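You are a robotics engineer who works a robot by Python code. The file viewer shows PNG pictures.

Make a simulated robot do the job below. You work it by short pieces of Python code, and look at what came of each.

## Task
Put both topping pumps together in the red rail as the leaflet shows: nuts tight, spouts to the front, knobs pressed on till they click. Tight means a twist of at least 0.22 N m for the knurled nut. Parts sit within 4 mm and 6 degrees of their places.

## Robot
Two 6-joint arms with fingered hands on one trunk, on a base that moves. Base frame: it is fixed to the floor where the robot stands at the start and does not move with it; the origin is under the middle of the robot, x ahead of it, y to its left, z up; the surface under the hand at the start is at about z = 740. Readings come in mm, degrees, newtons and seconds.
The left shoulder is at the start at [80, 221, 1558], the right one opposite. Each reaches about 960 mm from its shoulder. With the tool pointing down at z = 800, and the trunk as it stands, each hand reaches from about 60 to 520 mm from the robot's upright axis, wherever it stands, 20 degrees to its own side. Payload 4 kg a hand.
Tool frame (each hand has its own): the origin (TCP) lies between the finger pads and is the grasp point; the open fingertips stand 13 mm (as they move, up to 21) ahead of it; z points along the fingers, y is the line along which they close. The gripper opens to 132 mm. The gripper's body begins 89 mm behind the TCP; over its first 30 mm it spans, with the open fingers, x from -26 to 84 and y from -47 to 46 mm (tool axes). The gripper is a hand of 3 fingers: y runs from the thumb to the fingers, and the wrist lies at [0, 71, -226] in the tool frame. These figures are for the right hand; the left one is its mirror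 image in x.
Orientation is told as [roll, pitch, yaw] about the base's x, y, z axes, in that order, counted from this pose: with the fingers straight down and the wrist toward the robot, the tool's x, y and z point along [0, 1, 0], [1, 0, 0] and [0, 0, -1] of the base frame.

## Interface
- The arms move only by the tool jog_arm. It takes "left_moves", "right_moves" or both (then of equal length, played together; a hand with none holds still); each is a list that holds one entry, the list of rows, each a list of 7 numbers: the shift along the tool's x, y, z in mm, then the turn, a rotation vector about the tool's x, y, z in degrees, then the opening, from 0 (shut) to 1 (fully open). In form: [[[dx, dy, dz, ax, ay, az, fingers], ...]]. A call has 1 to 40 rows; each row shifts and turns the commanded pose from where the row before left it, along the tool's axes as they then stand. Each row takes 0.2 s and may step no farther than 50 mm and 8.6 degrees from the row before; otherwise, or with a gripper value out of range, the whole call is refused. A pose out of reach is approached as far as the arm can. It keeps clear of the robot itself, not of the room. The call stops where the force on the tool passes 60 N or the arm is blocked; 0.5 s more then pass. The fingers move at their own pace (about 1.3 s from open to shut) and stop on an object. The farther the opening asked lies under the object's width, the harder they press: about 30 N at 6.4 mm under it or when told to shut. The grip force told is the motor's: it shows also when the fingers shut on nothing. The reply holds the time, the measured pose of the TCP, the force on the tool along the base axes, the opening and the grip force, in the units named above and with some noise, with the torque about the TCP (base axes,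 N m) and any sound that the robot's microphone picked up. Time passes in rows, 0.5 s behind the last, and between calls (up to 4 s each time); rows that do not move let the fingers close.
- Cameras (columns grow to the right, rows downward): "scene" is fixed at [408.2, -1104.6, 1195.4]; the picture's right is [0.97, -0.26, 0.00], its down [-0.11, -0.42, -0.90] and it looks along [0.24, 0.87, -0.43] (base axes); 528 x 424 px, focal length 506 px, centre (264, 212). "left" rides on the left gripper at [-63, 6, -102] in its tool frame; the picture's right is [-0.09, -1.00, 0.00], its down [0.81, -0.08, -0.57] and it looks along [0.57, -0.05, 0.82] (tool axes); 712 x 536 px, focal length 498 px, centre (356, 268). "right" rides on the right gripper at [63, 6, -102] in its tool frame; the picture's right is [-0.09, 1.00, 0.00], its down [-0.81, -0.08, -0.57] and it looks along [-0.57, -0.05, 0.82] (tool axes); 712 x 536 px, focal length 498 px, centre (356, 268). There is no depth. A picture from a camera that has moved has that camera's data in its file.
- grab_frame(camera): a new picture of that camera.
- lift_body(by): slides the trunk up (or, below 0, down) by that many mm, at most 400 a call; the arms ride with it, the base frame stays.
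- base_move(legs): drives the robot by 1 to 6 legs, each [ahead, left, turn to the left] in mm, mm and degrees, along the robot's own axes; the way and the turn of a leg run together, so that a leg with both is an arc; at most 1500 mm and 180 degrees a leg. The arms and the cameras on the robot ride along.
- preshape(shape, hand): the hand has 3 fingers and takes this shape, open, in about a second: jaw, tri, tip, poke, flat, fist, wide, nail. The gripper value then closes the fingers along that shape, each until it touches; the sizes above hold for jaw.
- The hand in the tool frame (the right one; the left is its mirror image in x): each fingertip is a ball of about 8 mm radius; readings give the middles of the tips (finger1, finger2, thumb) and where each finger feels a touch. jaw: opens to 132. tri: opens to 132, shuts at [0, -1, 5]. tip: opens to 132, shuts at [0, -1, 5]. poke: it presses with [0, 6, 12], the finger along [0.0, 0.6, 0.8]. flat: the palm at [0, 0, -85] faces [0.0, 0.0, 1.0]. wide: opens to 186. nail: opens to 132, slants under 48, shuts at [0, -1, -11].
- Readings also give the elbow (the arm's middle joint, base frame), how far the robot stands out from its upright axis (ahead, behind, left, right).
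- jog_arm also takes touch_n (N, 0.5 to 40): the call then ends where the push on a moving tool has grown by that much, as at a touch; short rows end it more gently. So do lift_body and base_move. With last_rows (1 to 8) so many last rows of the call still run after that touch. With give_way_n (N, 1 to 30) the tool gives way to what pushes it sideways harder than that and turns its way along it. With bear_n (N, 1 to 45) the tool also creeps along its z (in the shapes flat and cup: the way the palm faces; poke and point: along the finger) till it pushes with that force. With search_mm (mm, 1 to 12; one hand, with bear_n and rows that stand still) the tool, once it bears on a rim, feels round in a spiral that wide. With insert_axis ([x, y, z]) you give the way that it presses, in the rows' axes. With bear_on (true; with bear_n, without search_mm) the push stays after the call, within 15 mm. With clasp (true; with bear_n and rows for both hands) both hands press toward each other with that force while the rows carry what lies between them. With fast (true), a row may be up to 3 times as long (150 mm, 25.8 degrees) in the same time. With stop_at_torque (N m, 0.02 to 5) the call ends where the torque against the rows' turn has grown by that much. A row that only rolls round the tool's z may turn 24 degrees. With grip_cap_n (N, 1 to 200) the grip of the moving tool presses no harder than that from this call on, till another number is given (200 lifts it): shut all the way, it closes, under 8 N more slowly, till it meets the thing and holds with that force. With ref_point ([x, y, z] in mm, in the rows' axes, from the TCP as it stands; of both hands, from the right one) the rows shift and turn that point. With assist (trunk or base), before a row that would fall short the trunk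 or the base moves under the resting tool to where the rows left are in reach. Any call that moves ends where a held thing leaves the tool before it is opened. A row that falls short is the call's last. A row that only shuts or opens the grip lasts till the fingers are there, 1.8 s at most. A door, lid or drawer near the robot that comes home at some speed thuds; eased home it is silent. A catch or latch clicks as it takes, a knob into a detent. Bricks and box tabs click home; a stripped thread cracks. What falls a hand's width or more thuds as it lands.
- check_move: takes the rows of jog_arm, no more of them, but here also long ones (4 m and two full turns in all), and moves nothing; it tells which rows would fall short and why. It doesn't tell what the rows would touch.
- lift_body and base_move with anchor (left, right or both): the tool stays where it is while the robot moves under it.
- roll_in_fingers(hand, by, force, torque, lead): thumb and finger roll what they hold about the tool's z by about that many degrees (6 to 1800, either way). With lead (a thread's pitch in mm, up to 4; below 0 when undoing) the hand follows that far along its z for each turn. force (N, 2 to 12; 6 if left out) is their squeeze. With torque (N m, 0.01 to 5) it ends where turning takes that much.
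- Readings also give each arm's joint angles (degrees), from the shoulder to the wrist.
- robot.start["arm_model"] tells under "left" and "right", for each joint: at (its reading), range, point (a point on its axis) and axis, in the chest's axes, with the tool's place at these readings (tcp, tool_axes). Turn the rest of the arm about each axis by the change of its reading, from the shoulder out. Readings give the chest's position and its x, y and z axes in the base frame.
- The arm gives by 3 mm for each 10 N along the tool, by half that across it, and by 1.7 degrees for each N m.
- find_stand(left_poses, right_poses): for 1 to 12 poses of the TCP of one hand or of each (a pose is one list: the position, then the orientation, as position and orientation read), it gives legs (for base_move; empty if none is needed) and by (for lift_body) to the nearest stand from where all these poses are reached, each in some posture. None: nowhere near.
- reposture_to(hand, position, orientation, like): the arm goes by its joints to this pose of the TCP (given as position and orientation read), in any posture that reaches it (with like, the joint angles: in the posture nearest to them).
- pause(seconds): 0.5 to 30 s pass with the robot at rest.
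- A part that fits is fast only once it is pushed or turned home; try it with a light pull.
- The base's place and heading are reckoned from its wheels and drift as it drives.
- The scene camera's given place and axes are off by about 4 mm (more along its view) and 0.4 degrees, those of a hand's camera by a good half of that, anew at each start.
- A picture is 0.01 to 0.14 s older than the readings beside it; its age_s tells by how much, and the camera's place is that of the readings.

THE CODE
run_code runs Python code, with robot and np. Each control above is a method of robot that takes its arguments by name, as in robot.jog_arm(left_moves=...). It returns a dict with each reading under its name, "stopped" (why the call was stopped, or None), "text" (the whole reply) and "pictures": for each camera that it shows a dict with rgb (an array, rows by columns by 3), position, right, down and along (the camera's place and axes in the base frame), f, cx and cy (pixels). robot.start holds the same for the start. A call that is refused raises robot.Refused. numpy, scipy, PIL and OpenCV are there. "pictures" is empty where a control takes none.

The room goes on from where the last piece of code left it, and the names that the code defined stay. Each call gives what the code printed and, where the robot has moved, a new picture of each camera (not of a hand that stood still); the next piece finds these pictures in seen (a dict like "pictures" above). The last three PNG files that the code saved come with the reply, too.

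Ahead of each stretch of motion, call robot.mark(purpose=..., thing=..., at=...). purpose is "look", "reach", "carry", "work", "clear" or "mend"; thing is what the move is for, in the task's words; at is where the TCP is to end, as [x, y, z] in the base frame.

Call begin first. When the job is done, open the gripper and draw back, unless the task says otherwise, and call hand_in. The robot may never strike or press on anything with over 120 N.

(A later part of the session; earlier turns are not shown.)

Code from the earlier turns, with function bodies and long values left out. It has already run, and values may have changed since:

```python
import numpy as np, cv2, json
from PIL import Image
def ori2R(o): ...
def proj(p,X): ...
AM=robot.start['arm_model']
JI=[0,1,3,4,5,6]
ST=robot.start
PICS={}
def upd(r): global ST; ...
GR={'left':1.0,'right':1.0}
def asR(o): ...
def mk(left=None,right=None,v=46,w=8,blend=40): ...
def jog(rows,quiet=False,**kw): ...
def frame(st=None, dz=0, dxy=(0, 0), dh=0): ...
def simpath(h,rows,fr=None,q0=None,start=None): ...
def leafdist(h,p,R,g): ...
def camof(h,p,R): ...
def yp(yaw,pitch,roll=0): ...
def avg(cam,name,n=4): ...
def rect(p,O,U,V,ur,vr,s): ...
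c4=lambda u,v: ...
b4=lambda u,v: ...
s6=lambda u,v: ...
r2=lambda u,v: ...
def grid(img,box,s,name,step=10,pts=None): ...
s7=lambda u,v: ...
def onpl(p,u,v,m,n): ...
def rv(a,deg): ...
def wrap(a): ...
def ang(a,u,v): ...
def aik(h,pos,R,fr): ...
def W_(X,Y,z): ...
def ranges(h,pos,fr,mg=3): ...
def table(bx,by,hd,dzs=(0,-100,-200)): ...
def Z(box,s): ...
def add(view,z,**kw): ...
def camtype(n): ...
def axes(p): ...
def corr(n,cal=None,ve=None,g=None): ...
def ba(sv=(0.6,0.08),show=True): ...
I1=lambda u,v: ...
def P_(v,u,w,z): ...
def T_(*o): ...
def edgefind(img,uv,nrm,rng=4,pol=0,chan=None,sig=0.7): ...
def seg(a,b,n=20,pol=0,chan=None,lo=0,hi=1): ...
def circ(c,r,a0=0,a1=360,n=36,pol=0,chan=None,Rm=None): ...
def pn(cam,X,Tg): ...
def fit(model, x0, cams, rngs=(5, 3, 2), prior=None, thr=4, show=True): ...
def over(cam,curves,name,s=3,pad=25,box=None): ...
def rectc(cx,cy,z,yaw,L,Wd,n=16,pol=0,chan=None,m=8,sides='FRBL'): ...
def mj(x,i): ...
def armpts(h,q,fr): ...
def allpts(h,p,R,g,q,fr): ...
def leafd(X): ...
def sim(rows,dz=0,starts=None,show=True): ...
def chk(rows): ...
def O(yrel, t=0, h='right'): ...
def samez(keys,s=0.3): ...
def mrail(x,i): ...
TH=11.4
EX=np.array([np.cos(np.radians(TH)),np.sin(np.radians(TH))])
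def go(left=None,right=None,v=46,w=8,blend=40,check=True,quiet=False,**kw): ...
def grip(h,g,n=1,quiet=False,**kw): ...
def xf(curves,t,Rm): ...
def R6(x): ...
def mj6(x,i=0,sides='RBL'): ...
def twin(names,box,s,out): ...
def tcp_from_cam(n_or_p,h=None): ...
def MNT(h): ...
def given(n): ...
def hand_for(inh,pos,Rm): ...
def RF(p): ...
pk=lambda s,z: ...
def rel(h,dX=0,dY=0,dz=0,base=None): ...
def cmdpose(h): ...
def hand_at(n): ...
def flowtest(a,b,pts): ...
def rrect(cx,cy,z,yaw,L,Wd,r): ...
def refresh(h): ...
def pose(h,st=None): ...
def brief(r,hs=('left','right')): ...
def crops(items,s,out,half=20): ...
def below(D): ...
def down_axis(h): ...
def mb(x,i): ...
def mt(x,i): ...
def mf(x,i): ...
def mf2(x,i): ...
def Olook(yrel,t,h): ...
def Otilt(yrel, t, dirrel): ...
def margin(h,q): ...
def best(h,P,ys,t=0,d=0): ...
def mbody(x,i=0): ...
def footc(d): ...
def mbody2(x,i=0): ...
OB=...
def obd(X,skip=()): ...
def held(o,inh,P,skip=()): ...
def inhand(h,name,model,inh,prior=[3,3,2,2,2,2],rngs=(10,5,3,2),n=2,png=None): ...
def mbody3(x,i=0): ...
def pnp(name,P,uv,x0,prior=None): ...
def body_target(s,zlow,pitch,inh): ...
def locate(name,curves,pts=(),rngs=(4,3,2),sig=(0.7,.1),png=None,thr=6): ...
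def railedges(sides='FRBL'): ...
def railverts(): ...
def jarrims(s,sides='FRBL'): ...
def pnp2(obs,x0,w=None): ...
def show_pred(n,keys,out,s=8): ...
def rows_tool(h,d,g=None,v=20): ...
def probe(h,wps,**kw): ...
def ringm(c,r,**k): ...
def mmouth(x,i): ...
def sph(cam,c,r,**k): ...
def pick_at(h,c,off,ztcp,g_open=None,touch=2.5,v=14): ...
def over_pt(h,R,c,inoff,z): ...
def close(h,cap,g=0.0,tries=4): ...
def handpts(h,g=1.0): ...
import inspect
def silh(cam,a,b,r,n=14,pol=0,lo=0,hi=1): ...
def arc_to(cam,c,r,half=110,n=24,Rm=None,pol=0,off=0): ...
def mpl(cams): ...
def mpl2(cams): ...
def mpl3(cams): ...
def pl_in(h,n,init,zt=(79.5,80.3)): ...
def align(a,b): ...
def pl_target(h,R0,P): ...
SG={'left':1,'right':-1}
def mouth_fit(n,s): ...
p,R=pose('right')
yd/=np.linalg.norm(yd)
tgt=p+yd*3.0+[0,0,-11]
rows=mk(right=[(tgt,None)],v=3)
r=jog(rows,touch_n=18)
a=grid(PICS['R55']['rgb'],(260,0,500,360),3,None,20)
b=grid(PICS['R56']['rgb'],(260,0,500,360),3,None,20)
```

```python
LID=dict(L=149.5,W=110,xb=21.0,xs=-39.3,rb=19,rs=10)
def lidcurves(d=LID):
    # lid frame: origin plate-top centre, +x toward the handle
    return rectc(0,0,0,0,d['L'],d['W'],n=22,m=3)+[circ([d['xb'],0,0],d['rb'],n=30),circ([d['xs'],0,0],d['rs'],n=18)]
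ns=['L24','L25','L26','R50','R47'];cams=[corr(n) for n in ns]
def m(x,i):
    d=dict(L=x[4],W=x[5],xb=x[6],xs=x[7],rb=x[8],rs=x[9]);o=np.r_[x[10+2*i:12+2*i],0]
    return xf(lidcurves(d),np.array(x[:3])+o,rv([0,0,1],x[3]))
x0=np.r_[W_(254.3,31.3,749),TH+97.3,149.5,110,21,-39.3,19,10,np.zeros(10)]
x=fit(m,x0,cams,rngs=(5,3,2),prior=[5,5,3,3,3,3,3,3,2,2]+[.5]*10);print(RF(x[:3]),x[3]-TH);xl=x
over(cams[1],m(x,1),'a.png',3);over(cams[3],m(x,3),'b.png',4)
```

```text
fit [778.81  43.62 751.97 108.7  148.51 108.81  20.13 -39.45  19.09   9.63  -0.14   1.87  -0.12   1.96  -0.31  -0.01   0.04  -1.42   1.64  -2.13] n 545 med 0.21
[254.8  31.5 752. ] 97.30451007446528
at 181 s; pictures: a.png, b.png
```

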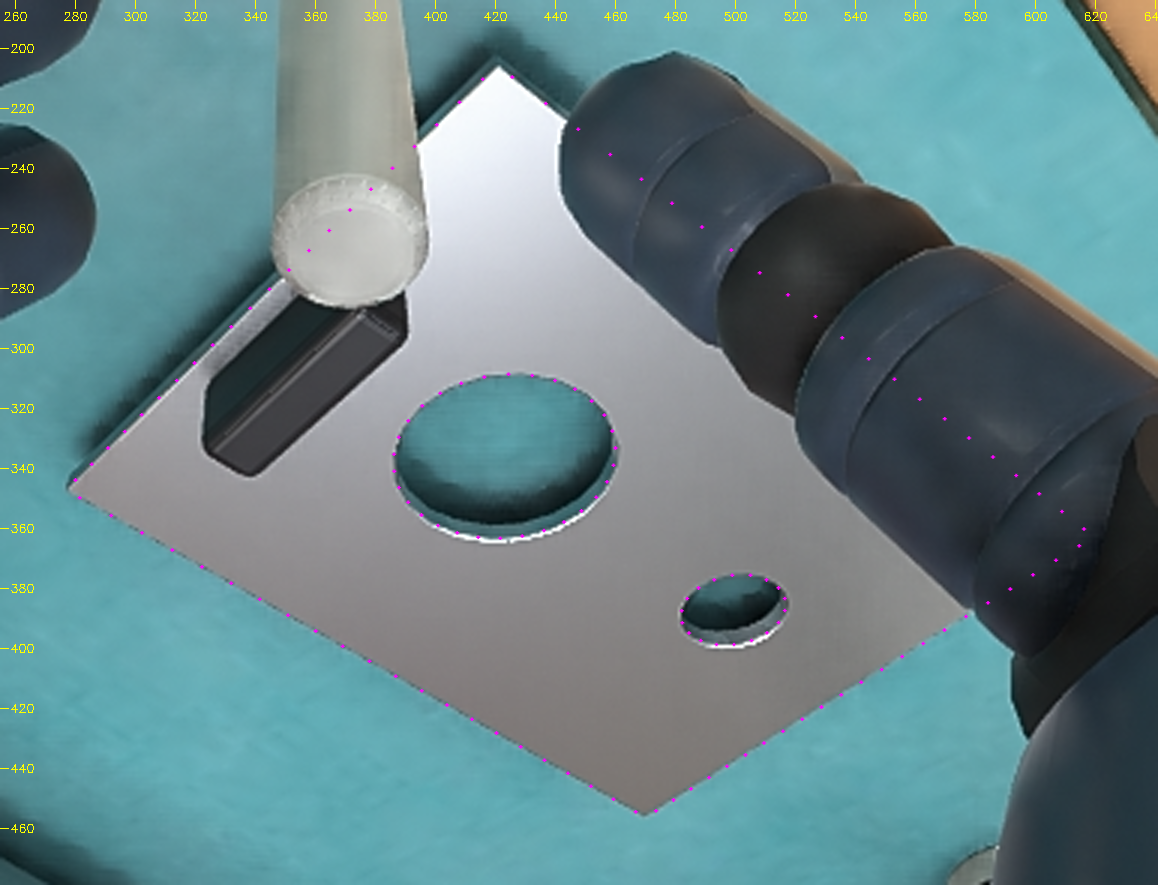

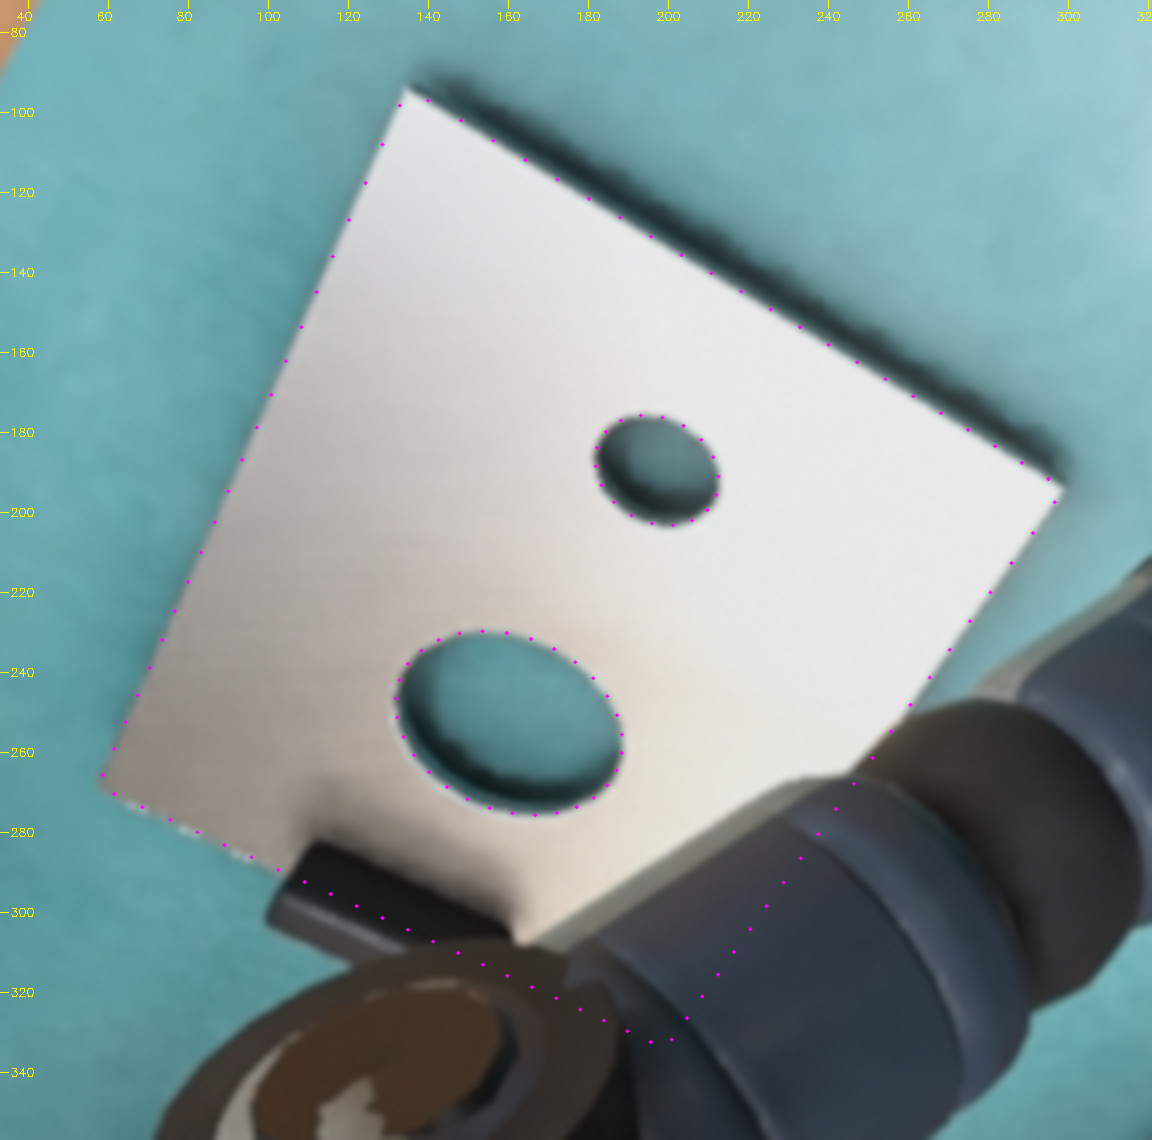

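```python
print({k:(v if k!='joints' else [j['range'] for j in v]) for k,v in robot.start['arm_model']['right'].items()} if isinstance(robot.start['arm_model']['right'],dict) else robot.start['arm_model']['right'])
def mg(h,P,R,dzs):
    out=[]
    for dz in dzs:
        q=aik(h,P,R,frame(dz=dz));out.append(int(margin(h,q)) if q is not None else None)
    return out
dzs=list(range(100,-201,-20));print(dzs)
for z in (960,905,868):
    print('R pR +90',z,mg('right',W_(1.3,-70.3,z),O(90),dzs))
    print('R pL -90',z,mg('right',W_(1.5,71,z),O(-90),dzs))
    print('R pR -90',z,mg('right',W_(1.3,-70.3,z),O(-90),dzs))
    print('L pL +90',z,mg('left',W_(1.5,71,z),O(90),dzs))
print('R lidL 187',mg('right',W_(254.5,31.3,753),O(187.3),dzs))
print('L lidL -173',mg('left',W_(254.5,31.3,753),O(187.3),dzs))
print('R lidR 90',mg('right',W_(11,-557,753),O(90),dzs))
```

```text
{'at': [44.98, 42.02, 0.0, 29.27, -26.93, -100.16, -42.82], 'range': [[-107.0, 107.0], [-66.0, 124.0], [0.0, 0.0], [2.0, 147.0], [-164.0, 164.0], [-115.0, 115.0], [-172.0, 172.0]], 'point': [[52.8, -219.7, 103.0], [54.5, -219.7, -0.6], [109.1, -273.0, -83.3], [256.1, -417.3, -250.4], [322.0, -482.0, -320.3], [479.0, -637.7, -392.2], [435.6, -637.6, -447.2]], 'axis': [[0.0164, -0.0007, -0.9999], [-0.7067, -0.7074, -0.0111], [0.0, 0.0, 0.0], [-0.7067, -0.7074, -0.0111], [0.6752, -0.6697, -0.3093], [-0.5343, -0.7331, 0.4208], [-0.6197, 0.0011, -0.7849]], 'slides': [False, False, False, False, False, False, False], 'tcp': [415.1, -637.5, -619.9], 'tool_axes': [[0.0012, 1.0, 0.0005], [0.9996, -0.0012, 0.0298], [0.0298, 0.0004, -0.9996]]}
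[100, 80, 60, 40, 20, 0, -20, -40, -60, -80, -100, -120, -140, -160, -180, -200]
R pR +90 960 [2, 0, -2, -5, -7, -10, -12, -15, -17, -19, -21, -23, -25, -27, -28, -29]
R pL -90 960 [43, 40, 37, 35, 32, 29, 26, 23, 21, 18, 15, 12, 9, 6, 4, 1]
R pR -90 960 [30, 28, 25, 22, 20, 17, 14, 12, 9, 6, 4, 1, -1, -4, -6, -9]
L pL +90 960 [34, 31, 28, 26, 23, 20, 18, 15, 12, 9, 6, 3, 0, -2, -5, -8]
R pR +90 905 [10, 7, 4, 2, 0, -3, -5, -8, -10, -13, -15, -18, -20, -22, -24, -26]
R pL -90 905 [45, 48, 45, 42, 39, 37, 34, 31, 28, 26, 23, 20, 17, 14, 11, 9]
R pR -90 905 [37, 35, 32, 29, 27, 24, 22, 19, 16, 14, 11, 8, 6, 3, 0, -2]
L pL +90 905 [41, 38, 36, 33, 30, 28, 25, 22, 20, 17, 14, 11, 8, 5, 2, 0]
R pR +90 868 [16, 12, 10, 7, 4, 1, -1, -3, -6, -8, -11, -13, -16, -18, -20, -22]
R pL -90 868 [37, 41, 46, 47, 45, 42, 39, 36, 34, 31, 28, 25, 22, 20, 17, 14]
R pR -90 868 [42, 39, 37, 34, 32, 29, 26, 24, 21, 19, 16, 13, 11, 8, 5, 2]
L pL +90 868 [45, 43, 40, 38, 35, 33, 30, 27, 25, 22, 19, 16, 14, 11, 8, 5]
R lidL 187 [None, None, None, None, None, None, None, None, -4, 4, 11, 16, 15, 13, 12, 11]
L lidL -173 [None, None, None, None, None, -9, 3, 11, 18, 23, 28, 31, 29, 27, 26, 25]
R lidR 90 [None, None, -3, 7, 15, 22, 28, 33, 38, 42, 46, 46, 43, 40, 37, 35]
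at 181 s; pictures: none, as the robot has not moved
```

```python
avg('scene','S10',6)
grid(PICS['S10']['rgb'],(90,20,400,230),4,'a.png',20)
print('nutL',RF(P_('S10',120.3,183.3,763)),'nutR',RF(P_('S10',402,237,763)))
for uv in [(358,140),(305,151),(258,123),(300,122)]: print(uv,RF(P_('S10',*uv,740)))
```

```text
nutL [-157.4   55.8  763. ] nutR [ 237.8 -419.6  763. ]
(358, 140) [545.4 134.2 740. ]
(305, 151) [356.7 118.8 740. ]
(258, 123) [361.9 426.6 740. ]
(300, 122) [489.6 375.7 740. ]
at 181 s; pictures: a.png
```

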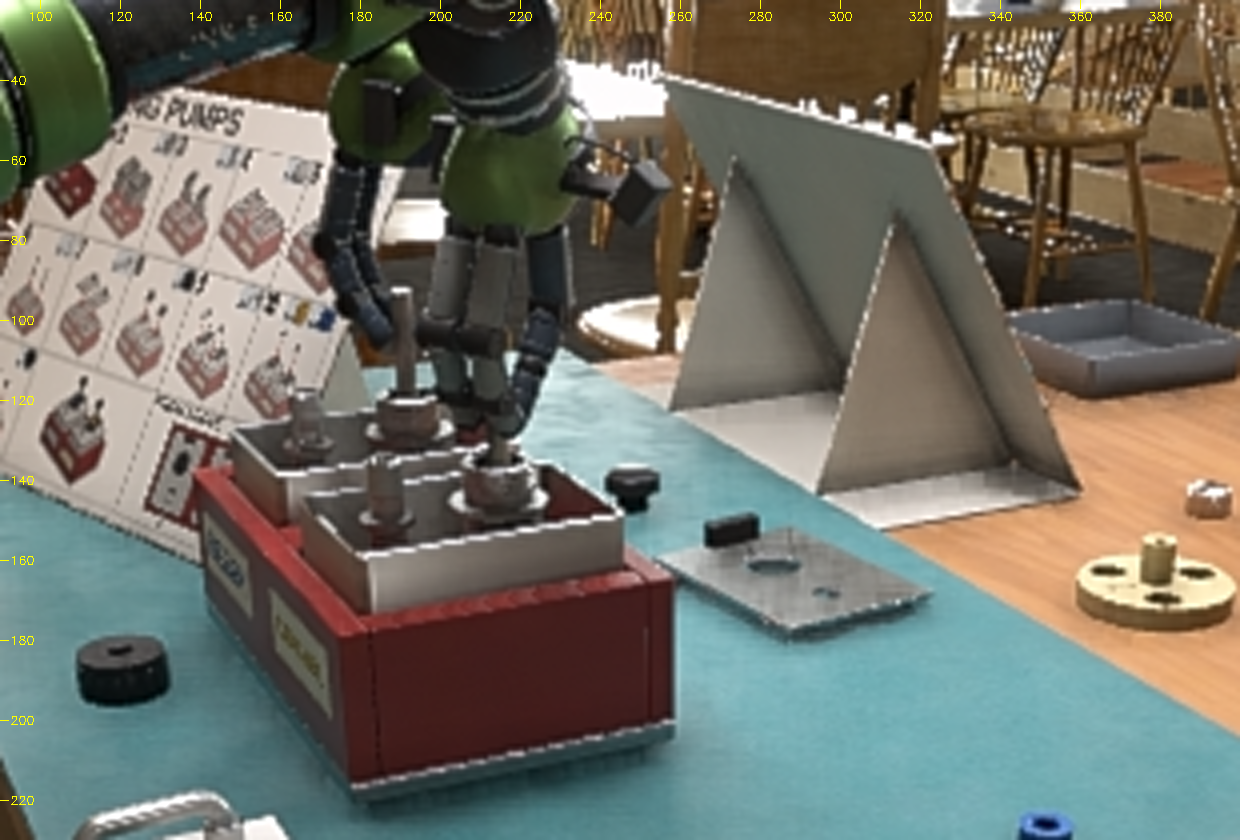

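```python
OB['stand2']=(355,560,115,520,1010);OB['rodL']=(12,34,58,81,943);OB['rodR']=(12,34,-83,-60,943);OB['nutL']=(-186,-132,20,75,764)
def shoulder(h,dz=0):
    c,C=frame(dz=dz);return c+C@np.array(AM[h]['point'][1])
def heading(h,P): d=RF(P)-RF(shoulder(h));return np.degrees(np.arctan2(d[1],d[0]))
def need_lean(h,P,y,dz=0,mm=7):
    fr=frame(dz=dz);d=heading(h,P)
    for t in np.arange(0,45,1.):
        if margin(h,aik(h,P,Otilt(y,t,d),fr))>=mm: return t
    return 99
for X,Y,z in [(120,-120,960),(160,-110,940),(190,-90,900),(210,-70,880),(230,-30,870)]:
    print((X,Y,z),[need_lean('right',W_(X,Y,z),y) for y in range(-120,181,30)])
for y in (60,80,100,120):
    P=W_(-159,47,865);q=aik('left',P,O(y),frame());print(y,q[JI].round(),round(leafd(allpts('left',P-[0,0,110],O(y),.7,aik('left',P-[0,0,110],O(y),frame(dz=-110)),frame(dz=-110)))),probe('left',[(rel('left',dz=50),None,.3),(W_(-130,60,980),O(y)),(P,O(y))]))
```

```text
(120, -120, 960) [np.float64(0.0), np.float64(0.0), np.float64(17.0), np.float64(34.0), np.float64(40.0), np.float64(39.0), np.float64(31.0), np.float64(12.0), np.float64(0.0), np.float64(0.0), np.float64(7.0)]
(160, -110, 940) [np.float64(0.0), np.float64(0.0), np.float64(11.0), np.float64(30.0), np.float64(37.0), np.float64(36.0), np.float64(26.0), np.float64(4.0), np.float64(0.0), np.float64(0.0), np.float64(3.0)]
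(190, -90, 900) [np.float64(0.0), np.float64(0.0), np.float64(0.0), np.float64(19.0), np.float64(28.0), np.float64(27.0), np.float64(17.0), np.float64(0.0), np.float64(0.0), np.float64(0.0), np.float64(0.0)]
(210, -70, 880) [np.float64(0.0), np.float64(0.0), np.float64(0.0), np.float64(4.0), np.float64(20.0), np.float64(20.0), np.float64(4.0), np.float64(0.0), np.float64(0.0), np.float64(0.0), np.float64(0.0)]
(230, -30, 870) [np.float64(0.0), np.float64(0.0), np.float64(5.0), np.float64(12.0), np.float64(16.0), np.float64(16.0), np.float64(13.0), np.float64(7.0), np.float64(0.0), np.float64(0.0), np.float64(0.0)]
60 [-32. -28. 117.  39. -84.  95.] 102 every row is in reach
80 [-34. -31. 119.  36. -69. 112.] 106 every row is in reach
100 [-40. -34. 120.  26. -54. 135.] 119 every row is in reach
120 [-48. -36. 121.   5. -45. 171.] 128 every row is in reach
at 181 s; pictures: scene
```

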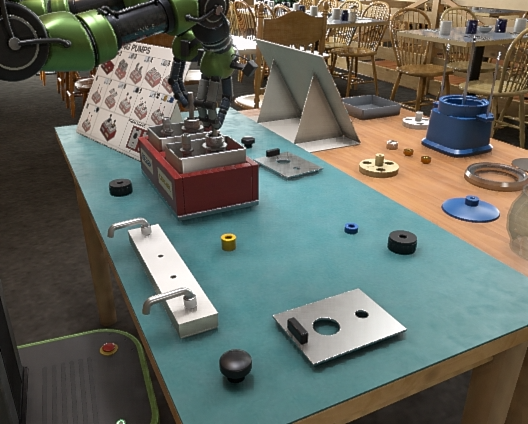

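```python
def KF(h,X,Y,z,y,t=0,g=None):
    P=W_(X,Y,z);return (P,Otilt(y,t,heading(h,P)),g)
def both(rl,rr,delay_l=0,delay_r=0):
    out={}
    for h,x,d in (('left',rl,delay_l),('right',rr,delay_r)): out[h]=[[0,0,0,0,0,0,GR[h]]]*d+list(x[h])
    N=max(len(x) for x in out.values())
    for h in out: out[h]=out[h]+[[0,0,0,0,0,0,out[h][-1][6]]]*(N-len(out[h]))
    return out
def clr(o,h,skip=(),a=0): print(h,'clear',[obd(x[3],skip) for x in o[h][a:]][::2])
wr=[(rel('right',dz=8),None,.25),(rel('right',dz=62),None,.3),KF('right',130,-100,960,-105,3),KF('right',205,-90,915,-58,10),KF('right',232,-65,892,-20,21),KF('right',240,-45,885,15,25),KF('right',244,-25,885,50,20,.45),KF('right',248,-5,890,90,9,.7),KF('right',251,12,895,122,2,.95)]
wl=[(rel('left',dz=8),None,.25),(rel('left',dz=52),None,.3),(W_(-110,62,975),O(112),.45),(W_(-159,47,905),O(95),.62)]
rr=mk(right=wr,v=46,w=8.4,blend=[4,25,40,40,40,40,40,40]);rl=mk(left=wl,v=30,blend=[4,25,40])
rows=both(rl,rr);print(len(rr['right']),len(rl['left']));o=sim(rows);clr(o,'right');clr(o,'left');chk(rows)
print([round(np.linalg.norm(r[3:6]),1) for r in rows['right']]);print([round(r[6],3) for r in rows['right']]);print([round(r[6],3) for r in rows['left']])
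```

```text
37 12
left margin [14, 14, 13, 14, 16, 14, 11, 11, 13, 16, 18, 19, 19, 19, 19, 19, 19, 19, 19, 19, 19, 19, 19, 19, 19, 19, 19, 19, 19, 19, 19, 19, 19, 19, 19, 19, 19] jump 5 leaflet 98 end q [-38. -34. 127.  28. -63. 132.]
right margin [11, 11, 9, 19, 29, 31, 28, 26, 23, 20, 18, 15, 13, 12, 11, 11, 10, 10, 10, 10, 11, 11, 12, 12, 12, 13, 14, 12, 10, 8, 6, 4, 4, 5, 5, 5, 5] jump 10 leaflet 170 end q [-33.  40.  41. -42. -78. -85.]
arm-arm 44
right clear [('rodR', -4), ('rodR', 15), ('rodR', 19), ('rodR', 58), ('jarR', 89), ('jarR', 105), ('jarR', 112), ('jarR', 105), ('jarR', 98), ('jarR', 94), ('rail', 93), ('lidL', 94), ('lidL', 93), ('lidL', 95), ('lidL', 99), ('lidL', 104), ('stand2', 107), ('lidL', 112), ('stand2', 110)]
left clear [('rodL', -6), ('rodL', 8), ('rodL', 28), ('bodyL', 67), ('bodyL', 78), ('jarL', 78), ('jarL', 78), ('jarL', 78), ('jarL', 78), ('jarL', 78), ('jarL', 78), ('jarL', 78), ('jarL', 78), ('jarL', 78), ('jarL', 78), ('jarL', 78), ('jarL', 78), ('jarL', 78), ('jarL', 78)]
37 rows: every row is in reach
left fingertips at the last pose, as now bent (base frame): [[378.0, -9.0, 899.0], [355.0, -16.0, 899.0], [374.0, -36.0, 900.0]]
right fingertips at the last pose, as now bent (base frame): [[761.0, 25.0, 889.0], [778.0, 42.0, 889.0], [787.0, 15.0, 891.0]]
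[np.float64(0.0), np.float64(0.0), np.float64(0.0), np.float64(7.9), np.float64(8.2), np.float64(8.2), np.float64(8.2), np.float64(8.2), np.float64(8.2), np.float64(8.2), np.float64(8.2), np.float64(8.2), np.float64(8.2), np.float64(8.2), np.float64(8.2), np.float64(8.2), np.float64(8.2), np.float64(8.2), np.float64(8.2), np.float64(8.2), np.float64(8.2), np.float64(8.2), np.float64(8.2), np.float64(8.2), np.float64(8.2), np.float64(8.2), np.float64(8.2), np.float64(8.2), np.float64(8.2), np.float64(8.2), np.float64(8.2), np.float64(8.2), np.float64(8.2), np.float64(8.2), np.float64(8.2), np.float64(5.3), np.float64(2.5)]
[0.13, 0.251, 0.297, 0.3, 0.3, 0.3, 0.3, 0.3, 0.3, 0.3, 0.3, 0.3, 0.3, 0.3, 0.3, 0.3, 0.3, 0.3, 0.3, 0.3, 0.3, 0.3, 0.313, 0.348, 0.383, 0.418, 0.454, 0.503, 0.553, 0.602, 0.652, 0.702, 0.765, 0.828, 0.89, 0.931, 0.95]
[0.128, 0.248, 0.282, 0.323, 0.354, 0.385, 0.417, 0.452, 0.512, 0.567, 0.603, 0.62, 0.62, 0.62, 0.62, 0.62, 0.62, 0.62, 0.62, 0.62, 0.62, 0.62, 0.62, 0.62, 0.62, 0.62, 0.62, 0.62, 0.62, 0.62, 0.62, 0.62, 0.62, 0.62, 0.62, 0.62, 0.62]
at 181 s; pictures: scene
```

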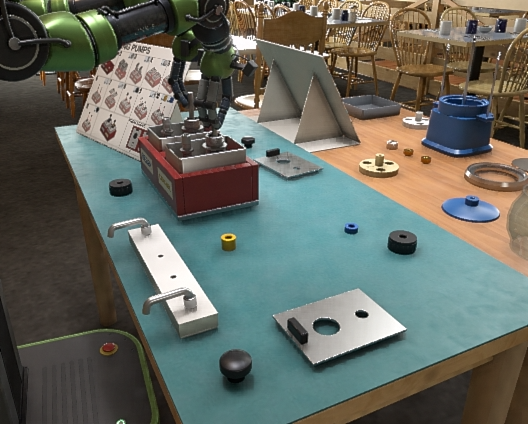

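```python
wr=[(rel('right',dz=6),None,.25),(rel('right',dz=62),None,.3),KF('right',130,-100,960,-105,3),KF('right',205,-90,915,-58,10),KF('right',232,-65,892,-20,21),KF('right',240,-45,885,15,25),KF('right',244,-25,890,50,20,.45),KF('right',247,-5,900,90,9,.65),KF('right',250,15,905,145,0,.97)]
rr=mk(right=wr,v=40,w=8.45,blend=[3,25,40,40,40,40,40,40]);rows=both(rl,rr);print(len(rr['right']));o=sim(rows)
robot.mark(purpose='reach',thing='lid',at=[float(x) for x in W_(254.5,31.3,753)])
if len(rr['right'])<=40 and chk(rows):
    r=jog(rows)
    avg('right','R57',3);avg('left','L32',3);avg('scene','S11',4)
```

```text
39
left margin [14, 14, 13, 14, 16, 14, 11, 11, 13, 16, 18, 19, 19, 19, 19, 19, 19, 19, 19, 19, 19, 19, 19, 19, 19, 19, 19, 19, 19, 19, 19, 19, 19, 19, 19, 19, 19, 19, 19] jump 5 leaflet 98 end q [-38. -34. 127.  28. -63. 132.]
right margin [11, 11, 9, 17, 28, 31, 28, 26, 23, 20, 18, 15, 13, 11, 11, 10, 10, 10, 10, 11, 11, 11, 12, 12, 12, 13, 14, 13, 11, 10, 8, 9, 10, 12, 13, 15, 16, 17, 17] jump 11 leaflet 178 end q [ -33.   34.   53.  -38.  -69. -109.]
arm-arm 43
39 rows: every row is in reach
left fingertips at the last pose, as now bent (base frame): [[378.0, -9.0, 899.0], [355.0, -16.0, 899.0], [374.0, -36.0, 900.0]]
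right fingertips at the last pose, as now bent (base frame): [[761.0, 21.0, 900.0], [770.0, 43.0, 899.0], [789.0, 22.0, 901.0]]
t 190.4 stopped: None
  left [370.2 -23.3 905.2] rail [-159.    46.7  905.2] [  0.1   0.1 106.4] F [-0.4, -0.2, -0.6] T [0.03, 0.02, 0.01] w 81.8 gf 0.0 q [-39, -35, 127, 28, -62, 132]
  right [775.8  26.7 904.5] rail [248.5  15.5 904.5] [  0.2   0.  156.7] F [0.7, 0.1, -0.6] T [-0.02, -0.02, 0.03] w 128.2 gf 0.1 q [-33, 34, 53, -38, -70, -110]
at 190 s; pictures: scene, right, left
```

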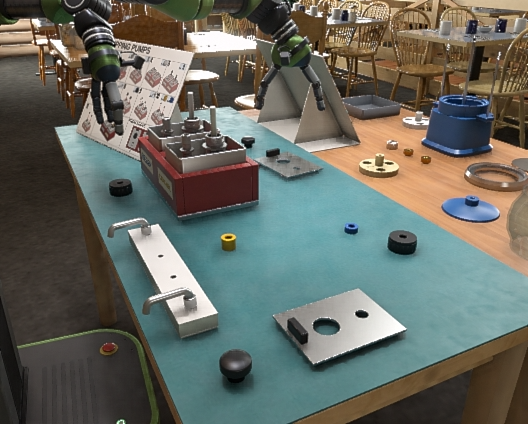

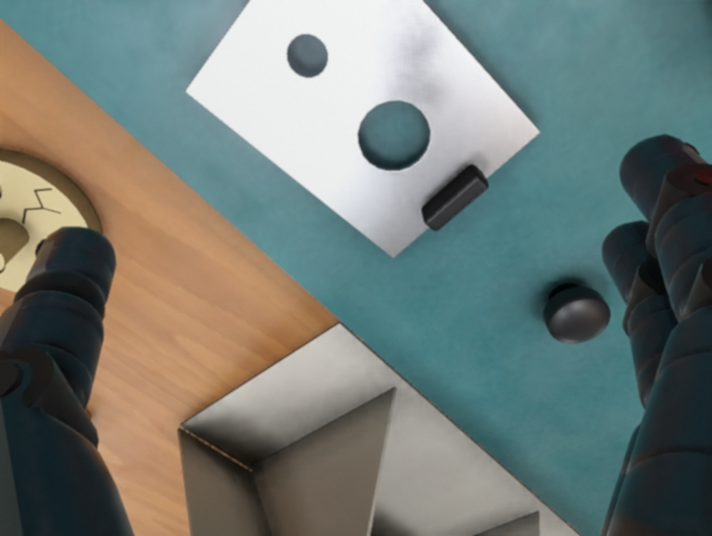

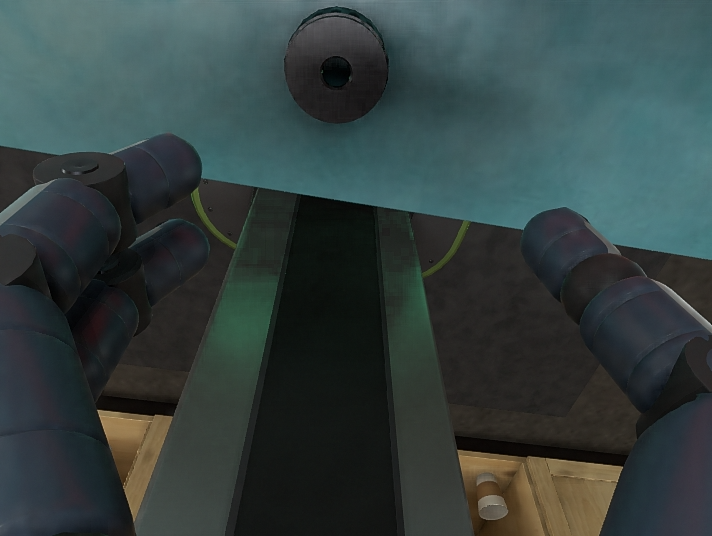

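```python
LID=dict(L=149.6,W=109.6,xb=20.2,xs=-39.8,rb=19.2,rs=9.7)
def lidmodel(x,i): return xf(lidcurves(LID),np.array(x[:3]),R6(x))
cam=corr('R57');x=fit(lidmodel,np.r_[W_(254.5,31.3,750),0,0,TH+97.3],[cam],prior=[5,5,3,.2,.2,3],rngs=(6,3,2));print('lid',RF(x[:3]),x[5]-TH);XLID=x
cam=corr('L32');c0=P_('L32',336.5,69,763)
def mn(x,i): return [circ(np.r_[x[:2],763],x[2],n=40),circ(np.r_[x[:2],763],x[3],n=16)]
x=fit(mn,np.r_[c0[:2],24,7],[cam],rngs=(5,3,2));print('nut',RF(np.r_[x[:2],763]),x[2:]);NUTL=np.r_[x[:2],763]
g=np.clip((PICS['L32']['rgb']/255.)**.55*255,0,255).astype(np.uint8);grid(g,(270,0,410,140),6,'a.png',20,np.concatenate([proj(cam,c[0]) for c in mn(x,0)]))
for y in (30,40,50,60,70,80,95,110):
    P=np.r_[NUTL[:2],757];fr=frame(dz=-100);q=aik('left',P,O(y),fr);X=allpts('left',P,O(y),.52,q,fr);print(y,q[JI].round(),obd(X,('nutL','table')),round(leafd(X)))
```

```text
fit [778.14  43.42 749.57  -0.17  -0.37 108.85] n 113 med 0.24
lid [254.1  31.4 749.6] 97.45112092782985
fit [370.4  -10.58  24.83   7.08] n 54 med 0.27
nut [-156.3   59.1  763. ] [24.8  7.1]
30 [ -31.  -23.  113.   37. -104.   71.] ('rail', 3) 101
40 [-30. -25. 114.  38. -98.  77.] ('rail', 7) 101
50 [-29. -26. 115.  39. -92.  84.] ('jarL', 10) 103
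60 [-29. -28. 116.  40. -85.  91.] ('jarL', 5) 101
70 [-30. -30. 117.  39. -77.  99.] ('jarL', 1) 102
80 [-31. -32. 118.  37. -70. 108.] ('jarL', -1) 105
95 [-35. -34. 119.  32. -58. 124.] ('jarL', 0) 112
110 [-41. -36. 120.  20. -48. 147.] ('jarL', 5) 122
at 190 s; pictures: a.png
```

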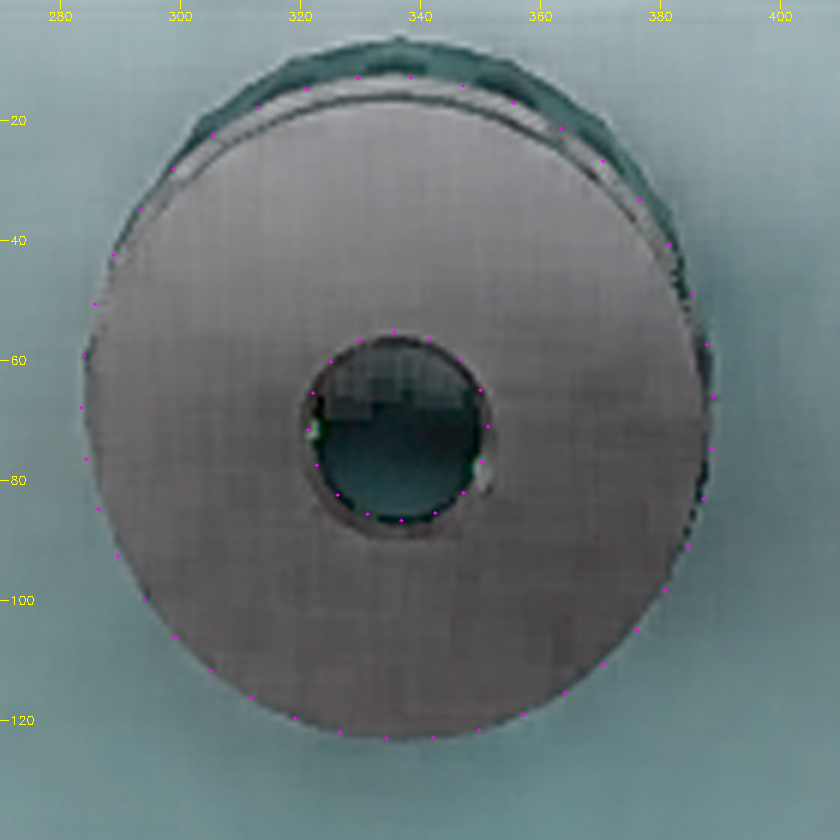

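```python
OB['nutL']=(-182,-131,34,85,764);OB['lidL']=(188,320,-52,114,751);OB['lidLh']=(224,268,85,103,768)
DZ=-100
def lid_grasp(x,z,yawoff=90,back=2.0):
    Rl=R6(x);return np.r_[(x[:3]+Rl[:,0]*back)[:2],z],ori2R([0,0,x[5]+yawoff])
pg,Rg=lid_grasp(XLID,753);Rn=O(48);pn_=over_pt('left',Rn,NUTL,(0,1.0),757)
for h,P,R,g in (('right',pg,Rg,1.0),('left',pn_,Rn,.5)):
    for z in (0,20,50):
        fr=frame(dz=DZ);q=aik(h,P+[0,0,z],R,fr);X=allpts(h,P+[0,0,z],R,g,q,fr);print(h,z,q[JI].round(),obd(X,('nutL','table','lidL')),round(leafd(X)))
o=sim({'left':[[0,0,0,0,0,0,1]],'right':[[0,0,0,0,0,0,1]]},dz=DZ);clr(o,'left');clr(o,'right')
```

```text
right 0 [ -30.   32.   48.  -17.  -41. -154.] ('rodR', 29) 165
right 20 [ -30.   30.   53.  -16.  -45. -156.] ('rodR', 37) 164
right 50 [ -30.   29.   60.  -15.  -51. -158.] ('rodR', 51) 165
left 0 [-29. -26. 115.  39. -93.  83.] ('rail', 12) 104
left 20 [-29. -26. 118.  39. -95.  85.] ('rail', 12) 111
left 50 [-30. -27. 123.  40. -99.  88.] ('rail', 14) 124
left margin [19] jump 0 leaflet 121 end q [-39. -34. 127.  28. -63. 133.]
right margin [18] jump 0 leaflet 141 end q [ -33.   33.   54.  -38.  -70. -110.]
arm-arm 104
left clear [('bodyL', 27)]
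right clear [('lidLh', 38)]
at 190 s; pictures: none, as the robot has not moved
```

```python
r=upd(robot.preshape(shape='tip',hand='left'));GR['left']=1.0;print(r['left_fingertips'],r['left_shape'])
r=upd(robot.lift_body(by=-100));brief(r);print(r['trunk travel left (down, up)'])
pg,Rg=lid_grasp(XLID,772);pn_=over_pt('left',Rn,NUTL,(0,1.0),783)
wr=[(pg,Rg,1.0)];wl=[(pn_+[0,0,14]+np.r_[-4*EX,0],O(62),.65),(pn_,Rn,.55)]
rows=mk(wl,wr,v=20,w=7.5,blend=8);o=sim(rows);clr(o,'left',('nutL','table'));clr(o,'right',('lidL','table'));chk(rows)
```

```text
[[-12.3, 73.1, 5.8], [12.0, 73.3, 6.0], [-0.1, -75.2, 3.5]] tip
t 193.0 stopped: None
  left [369.4 -22.7 804.7] rail [-159.7   47.5  804.7] [  0.    0.2 106.5] F [0.0, -0.1, -0.1] T [0.03, 0.01, 0.01] w 131.8 gf 0.0 q [-39, -34, 127, 28, -62, 132]
  right [777.1  27.4 804.7] rail [249.9  15.9 804.7] [  0.2   0.1 156.7] F [0.3, -0.3, -0.1] T [-0.03, -0.02, 0.0] w 128.3 gf 0.1 q [-33, 34, 52, -38, -69, -110]
[-637.0, 203.0]
left margin [20, 21, 21, 22, 23, 24, 22, 20, 19] jump 7 leaflet 110 end q [-29. -26. 119.  39. -96.  86.]
right margin [16, 17, 17, 18, 18, 17, 17, 16, 16] jump 7 leaflet 141 end q [ -30.   31.   52.  -16.  -44. -155.]
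arm-arm 91
left clear [('bodyL', 27), ('bodyL', 27), ('rail', 26), ('rail', 16), ('rail', 11)]
right clear [('lidLh', 37), ('lidLh', 40), ('lidLh', 47), ('rodR', 42), ('rodR', 39)]
9 rows: every row is in reach
left fingertips at the last pose, as now bent (base frame): [[418.0, 46.0, 778.0], [397.0, 58.0, 777.0], [331.0, -77.0, 778.0]]
right fingertips at the last pose, as now bent (base frame): [[713.0, 10.0, 767.0], [705.0, 33.0, 767.0], [846.0, 69.0, 768.0]]
at 193 s; pictures: scene, right, left
```

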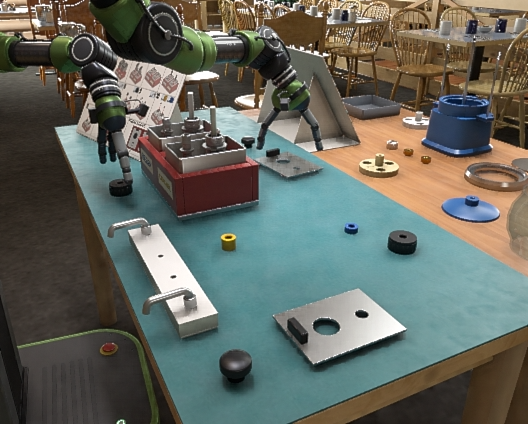

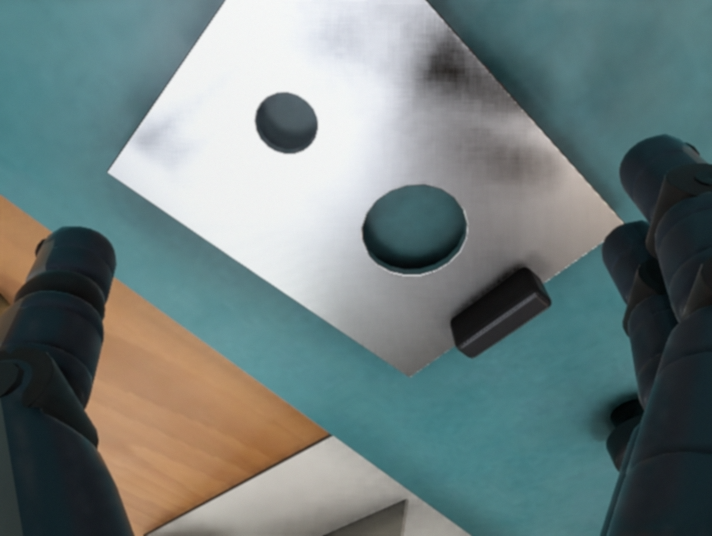

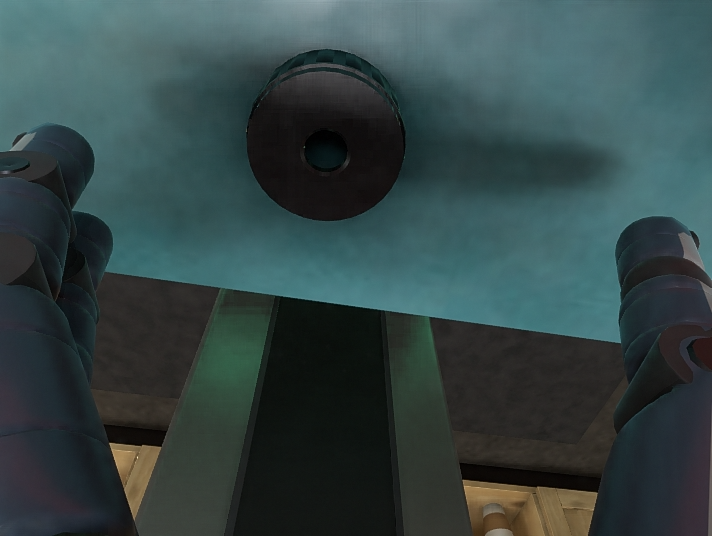

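```python
avg('left','L33',3);avg('right','R58',3)
cams=[corr('L32'),corr('L33')]
def mn(x,i): return [arc_to(cams[i],np.array(x[:3]),x[3],100,30,off=180),circ(np.array(x[:3]),x[4],n=16)]
x=fit(mn,np.r_[NUTL,24.3,7],cams,rngs=(5,3,2));print('nut',RF(x[:3]),x[3:])
g=np.clip((PICS['L33']['rgb']/255.)**.5*255,0,255).astype(np.uint8);grid(g,(230,30,430,240),4,'a.png',20,np.concatenate([proj(cams[1],c[0]) for c in mn(x,1)]))
xx=fit(lidmodel,XLID,[corr('R58')],prior=[5,5,3,.2,.2,3],rngs=(6,3,2));print('lid',RF(xx[:3]),xx[5]-TH)
r=jog(rows)
avg('left','L34',3);avg('right','R59',3)
```

```text
fit [368.88 -10.35 759.17  24.84   7.01] n 89 med 0.61
nut [-157.8   59.6  759.2] [24.8  7. ]
fit [778.47  44.28 748.87  -0.43  -0.4  108.92] n 122 med 0.34
lid [254.6  32.2 748.9] 97.52063396906189
t 195.8 stopped: None
  left [368.9 -11.7 781.8] rail [-158.    58.3  781.8] [ 0.1 -0.2 59.5] F [1.0, -0.3, 0.9] T [-0.02, -0.04, 0.0] w 72.7 gf 0.0 q [-30, -26, 119, 39, -96, 86]
  right [777.3  45.7 772.1] rail [253.7  33.8 772.1] [  -0.3    0.  -161.4] F [0.3, -1.4, 0.6] T [-0.02, 0.01, 0.03] w 132.1 gf 0.1 q [-30, 31, 52, -16, -45, -155]
at 196 s; pictures: scene, right, left, a.png
```

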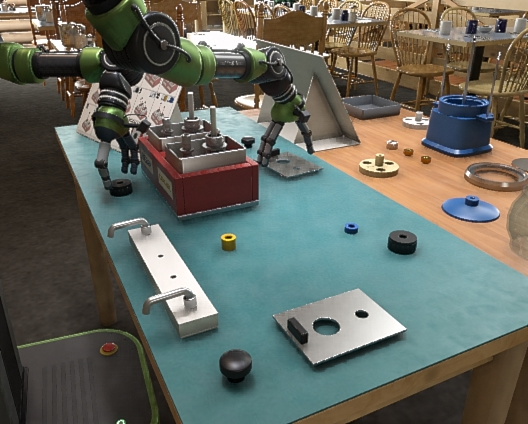

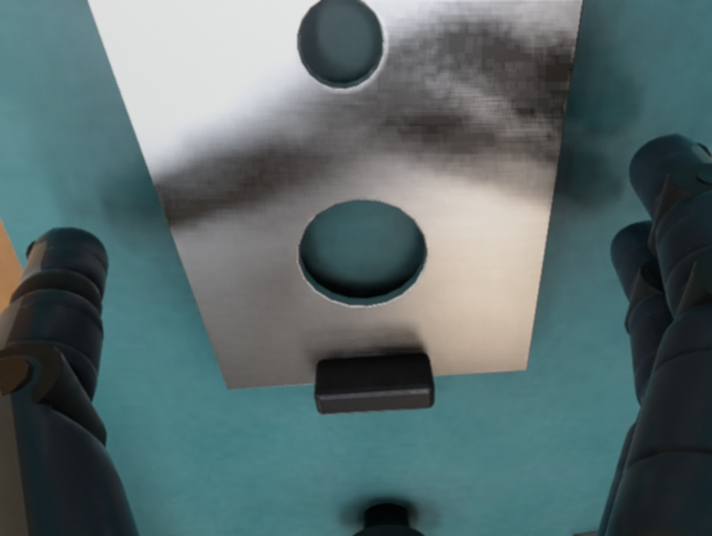

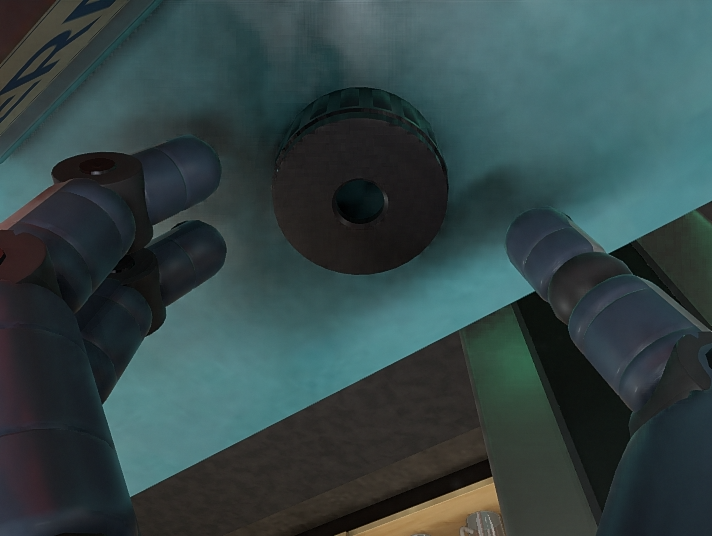

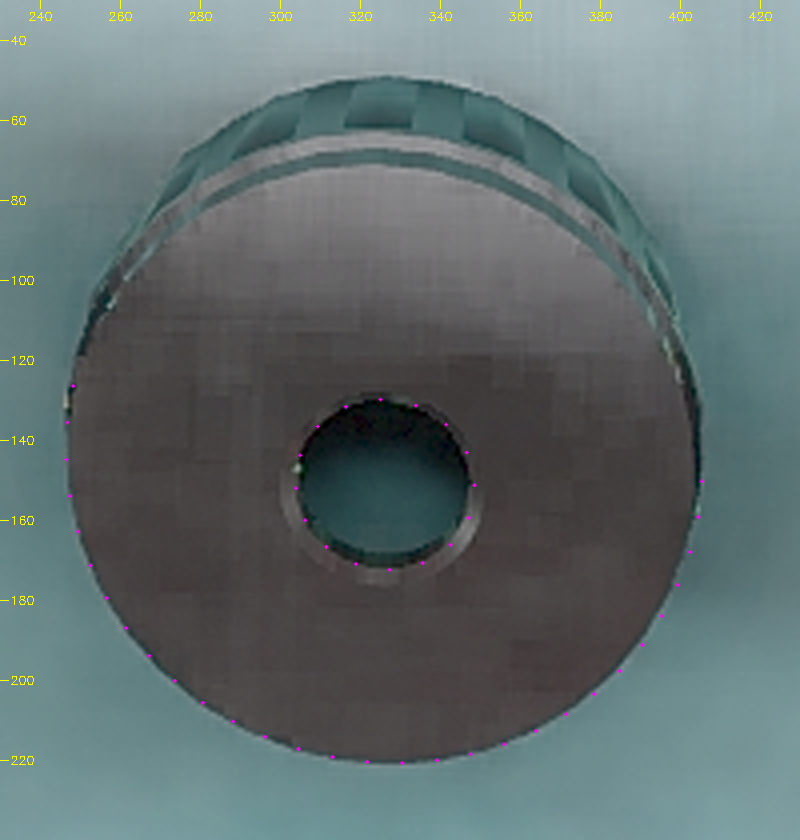

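```python
cams=[corr('L32'),corr('L33'),corr('L34')]
def mn(x,i):
    c=np.array(x[:3]);return [arc_to(cams[i],c,x[3],70,24,off=180),arc_to(cams[i],c,x[3],45,14,pol=0),circ(c-[0,0,.8],x[4],n=16)]
x=fit(mn,np.r_[368.9,-10.4,761,24.2,6.9],cams,rngs=(3,2,2));print('nut',RF(x[:3]),x[3:]);NUTX=x
cam=cams[2]
for z in (0,4,8,12,16,20,24): print(z,[proj(cam,arc_to(cam,x[:3]-[0,0,z],rr,1,3)[0][1]).round(1) for rr in (24.2,25.2)])
g=np.clip((PICS['L34']['rgb']/255.)**.5*255,0,255).astype(np.uint8);grid(g,(255,70,465,290),4,'a.png',20,np.concatenate([proj(cams[2],c[0]) for c in mn(x,2)]))
t,R=hand_at('L34');print('nut in tool',R.T@(x[:3]-t))
xx=fit(lidmodel,XLID,[corr('R59')],prior=[5,5,3,.2,.2,3],rngs=(6,3,2));print('lid',RF(xx[:3]),xx[5]-TH);t,R=hand_at('R59');print('lid in tool',R.T@(xx[:3]-t),(R.T@R6(xx)).round(3));XLID=xx
over(corr('R59'),lidmodel(xx,0),'b.png',1.6);print(ST['right_fingertips'],ST['left_fingertips'])
```

```text
fit [369.91 -10.56 763.38  24.32   7.12] n 131 med 0.53
nut [-156.8   59.2  763.4] [24.3  7.1]
0 [array([359.8, 114.1]), array([359.8, 110. ])]
4 [array([359.8, 109. ]), array([359.9, 105. ])]
8 [array([359.9, 104.2]), array([359.9, 100.3])]
12 [array([359.9,  99.5]), array([359.9,  95.7])]
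16 [array([359.9,  95.2]), array([359.9,  91.4])]
20 [array([359.9,  91. ]), array([359.9,  87.3])]
24 [array([359.9,  87. ]), array([360. ,  83.4])]
nut in tool [-0.3  1.4 18.4]
fit [777.91  43.38 749.95   0.02  -0.06 108.8 ] n 97 med 0.28
lid [253.8  31.4 750. ] 97.3967226025655
lid in tool [ 2.5  0.2 22.2] [[-1.  0. -0.]
 [ 0.  1. -0.]
 [ 0. -0. -1.]]
[[12.8, 73.7, 4.9], [-11.9, 73.2, 3.8], [0.4, -74.5, 3.9]] [[-12.0, 44.0, 5.0], [11.8, 44.1, 5.2], [-0.4, -45.0, 4.2]]
at 196 s; pictures: a.png, b.png
```

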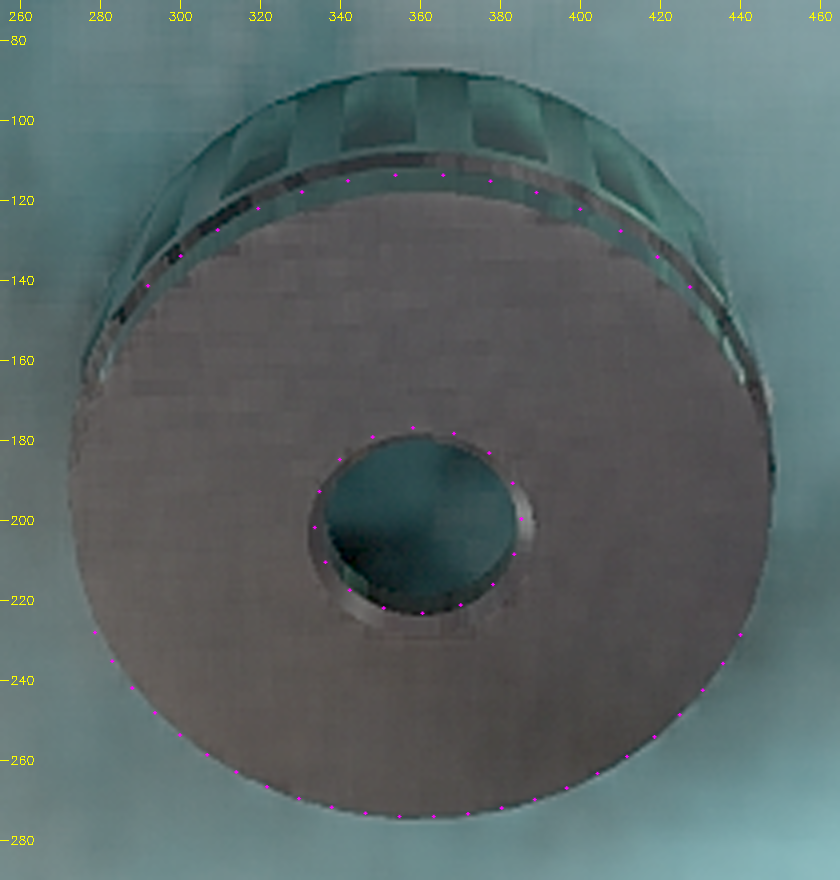

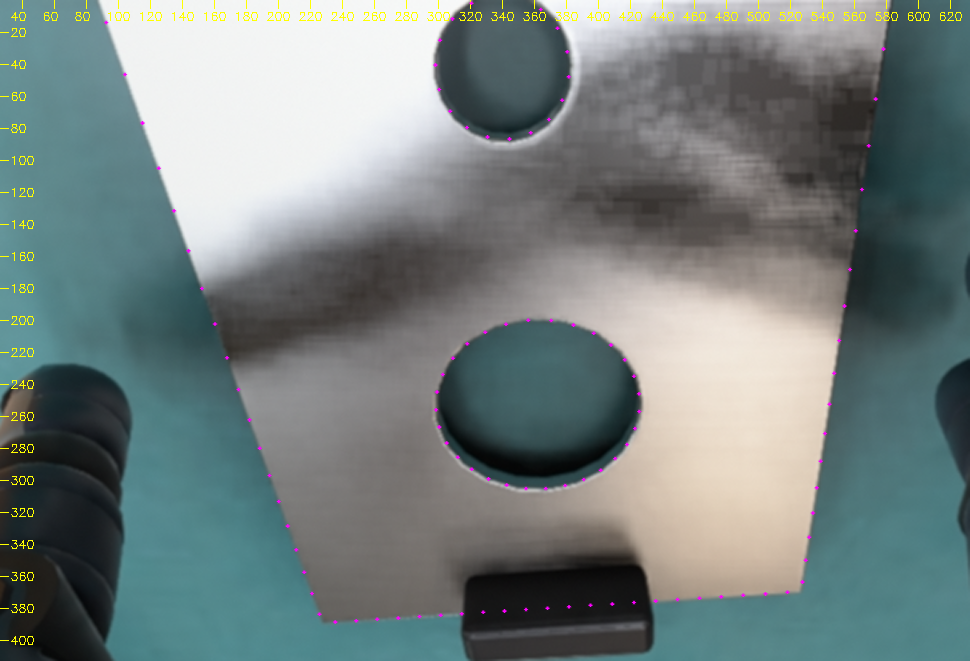

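```python
rows=mk([(rel('left',dz=-23.5),None,.47)],[(rel('right',dz=-19),None,.92)],v=6)
print([round(x[6],3) for x in rows['left']],[round(x[6],3) for x in rows['right']])
for h,g in (('left',.47),('right',.92)):
    n=len(rows[h])
    for i,x in enumerate(rows[h]): x[6]=GR[h] if i<n-3 else (g+GR[h])/2 if i<n-2 else g
r=jog(rows,touch_n=3);print(ST['right_fingertips'],ST['left_fingertips'])
avg('right','R60',3)
xx=fit(lidmodel,XLID,[corr('R60')],prior=[3,3,3,.2,.2,3],rngs=(6,3,2));t,R=hand_at('R60');print('lid in tool',R.T@(xx[:3]-t),RF(xx[:3]))
```

```text
[0.537, 0.518, 0.499, 0.48, 0.47] [0.987, 0.968, 0.949, 0.93, 0.92]
t 197.5 stopped: None
  left [370.9 -11.4 759.5] rail [-156.    58.2  759.5] [ 0.1 -0.2 59.5] F [0.5, -0.5, -1.6] T [0.01, 0.02, -0.01] w 62.2 gf 0.0 q [-29, -26, 115, 39, -93, 83]
  right [776.8  45.5 753.6] rail [253.2  33.7 753.6] [  -0.4    0.  -161.3] F [0.2, -0.6, 0.3] T [0.03, -0.01, 0.01] w 121.5 gf 0.1 q [-30, 32, 47, -17, -41, -153]
[[11.8, 67.3, 5.9], [-12.1, 68.1, 6.3], [-0.2, -67.6, 4.0]] [[-12.2, 38.8, 5.4], [12.5, 39.3, 5.0], [0.0, -40.1, 4.3]]
fit [778.53  43.43 749.74   0.01  -0.26 108.88] n 95 med 0.32
lid in tool [ 2.5 -1.   3.8] [254.4  31.4 749.7]
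at 198 s; pictures: scene, right, left
```

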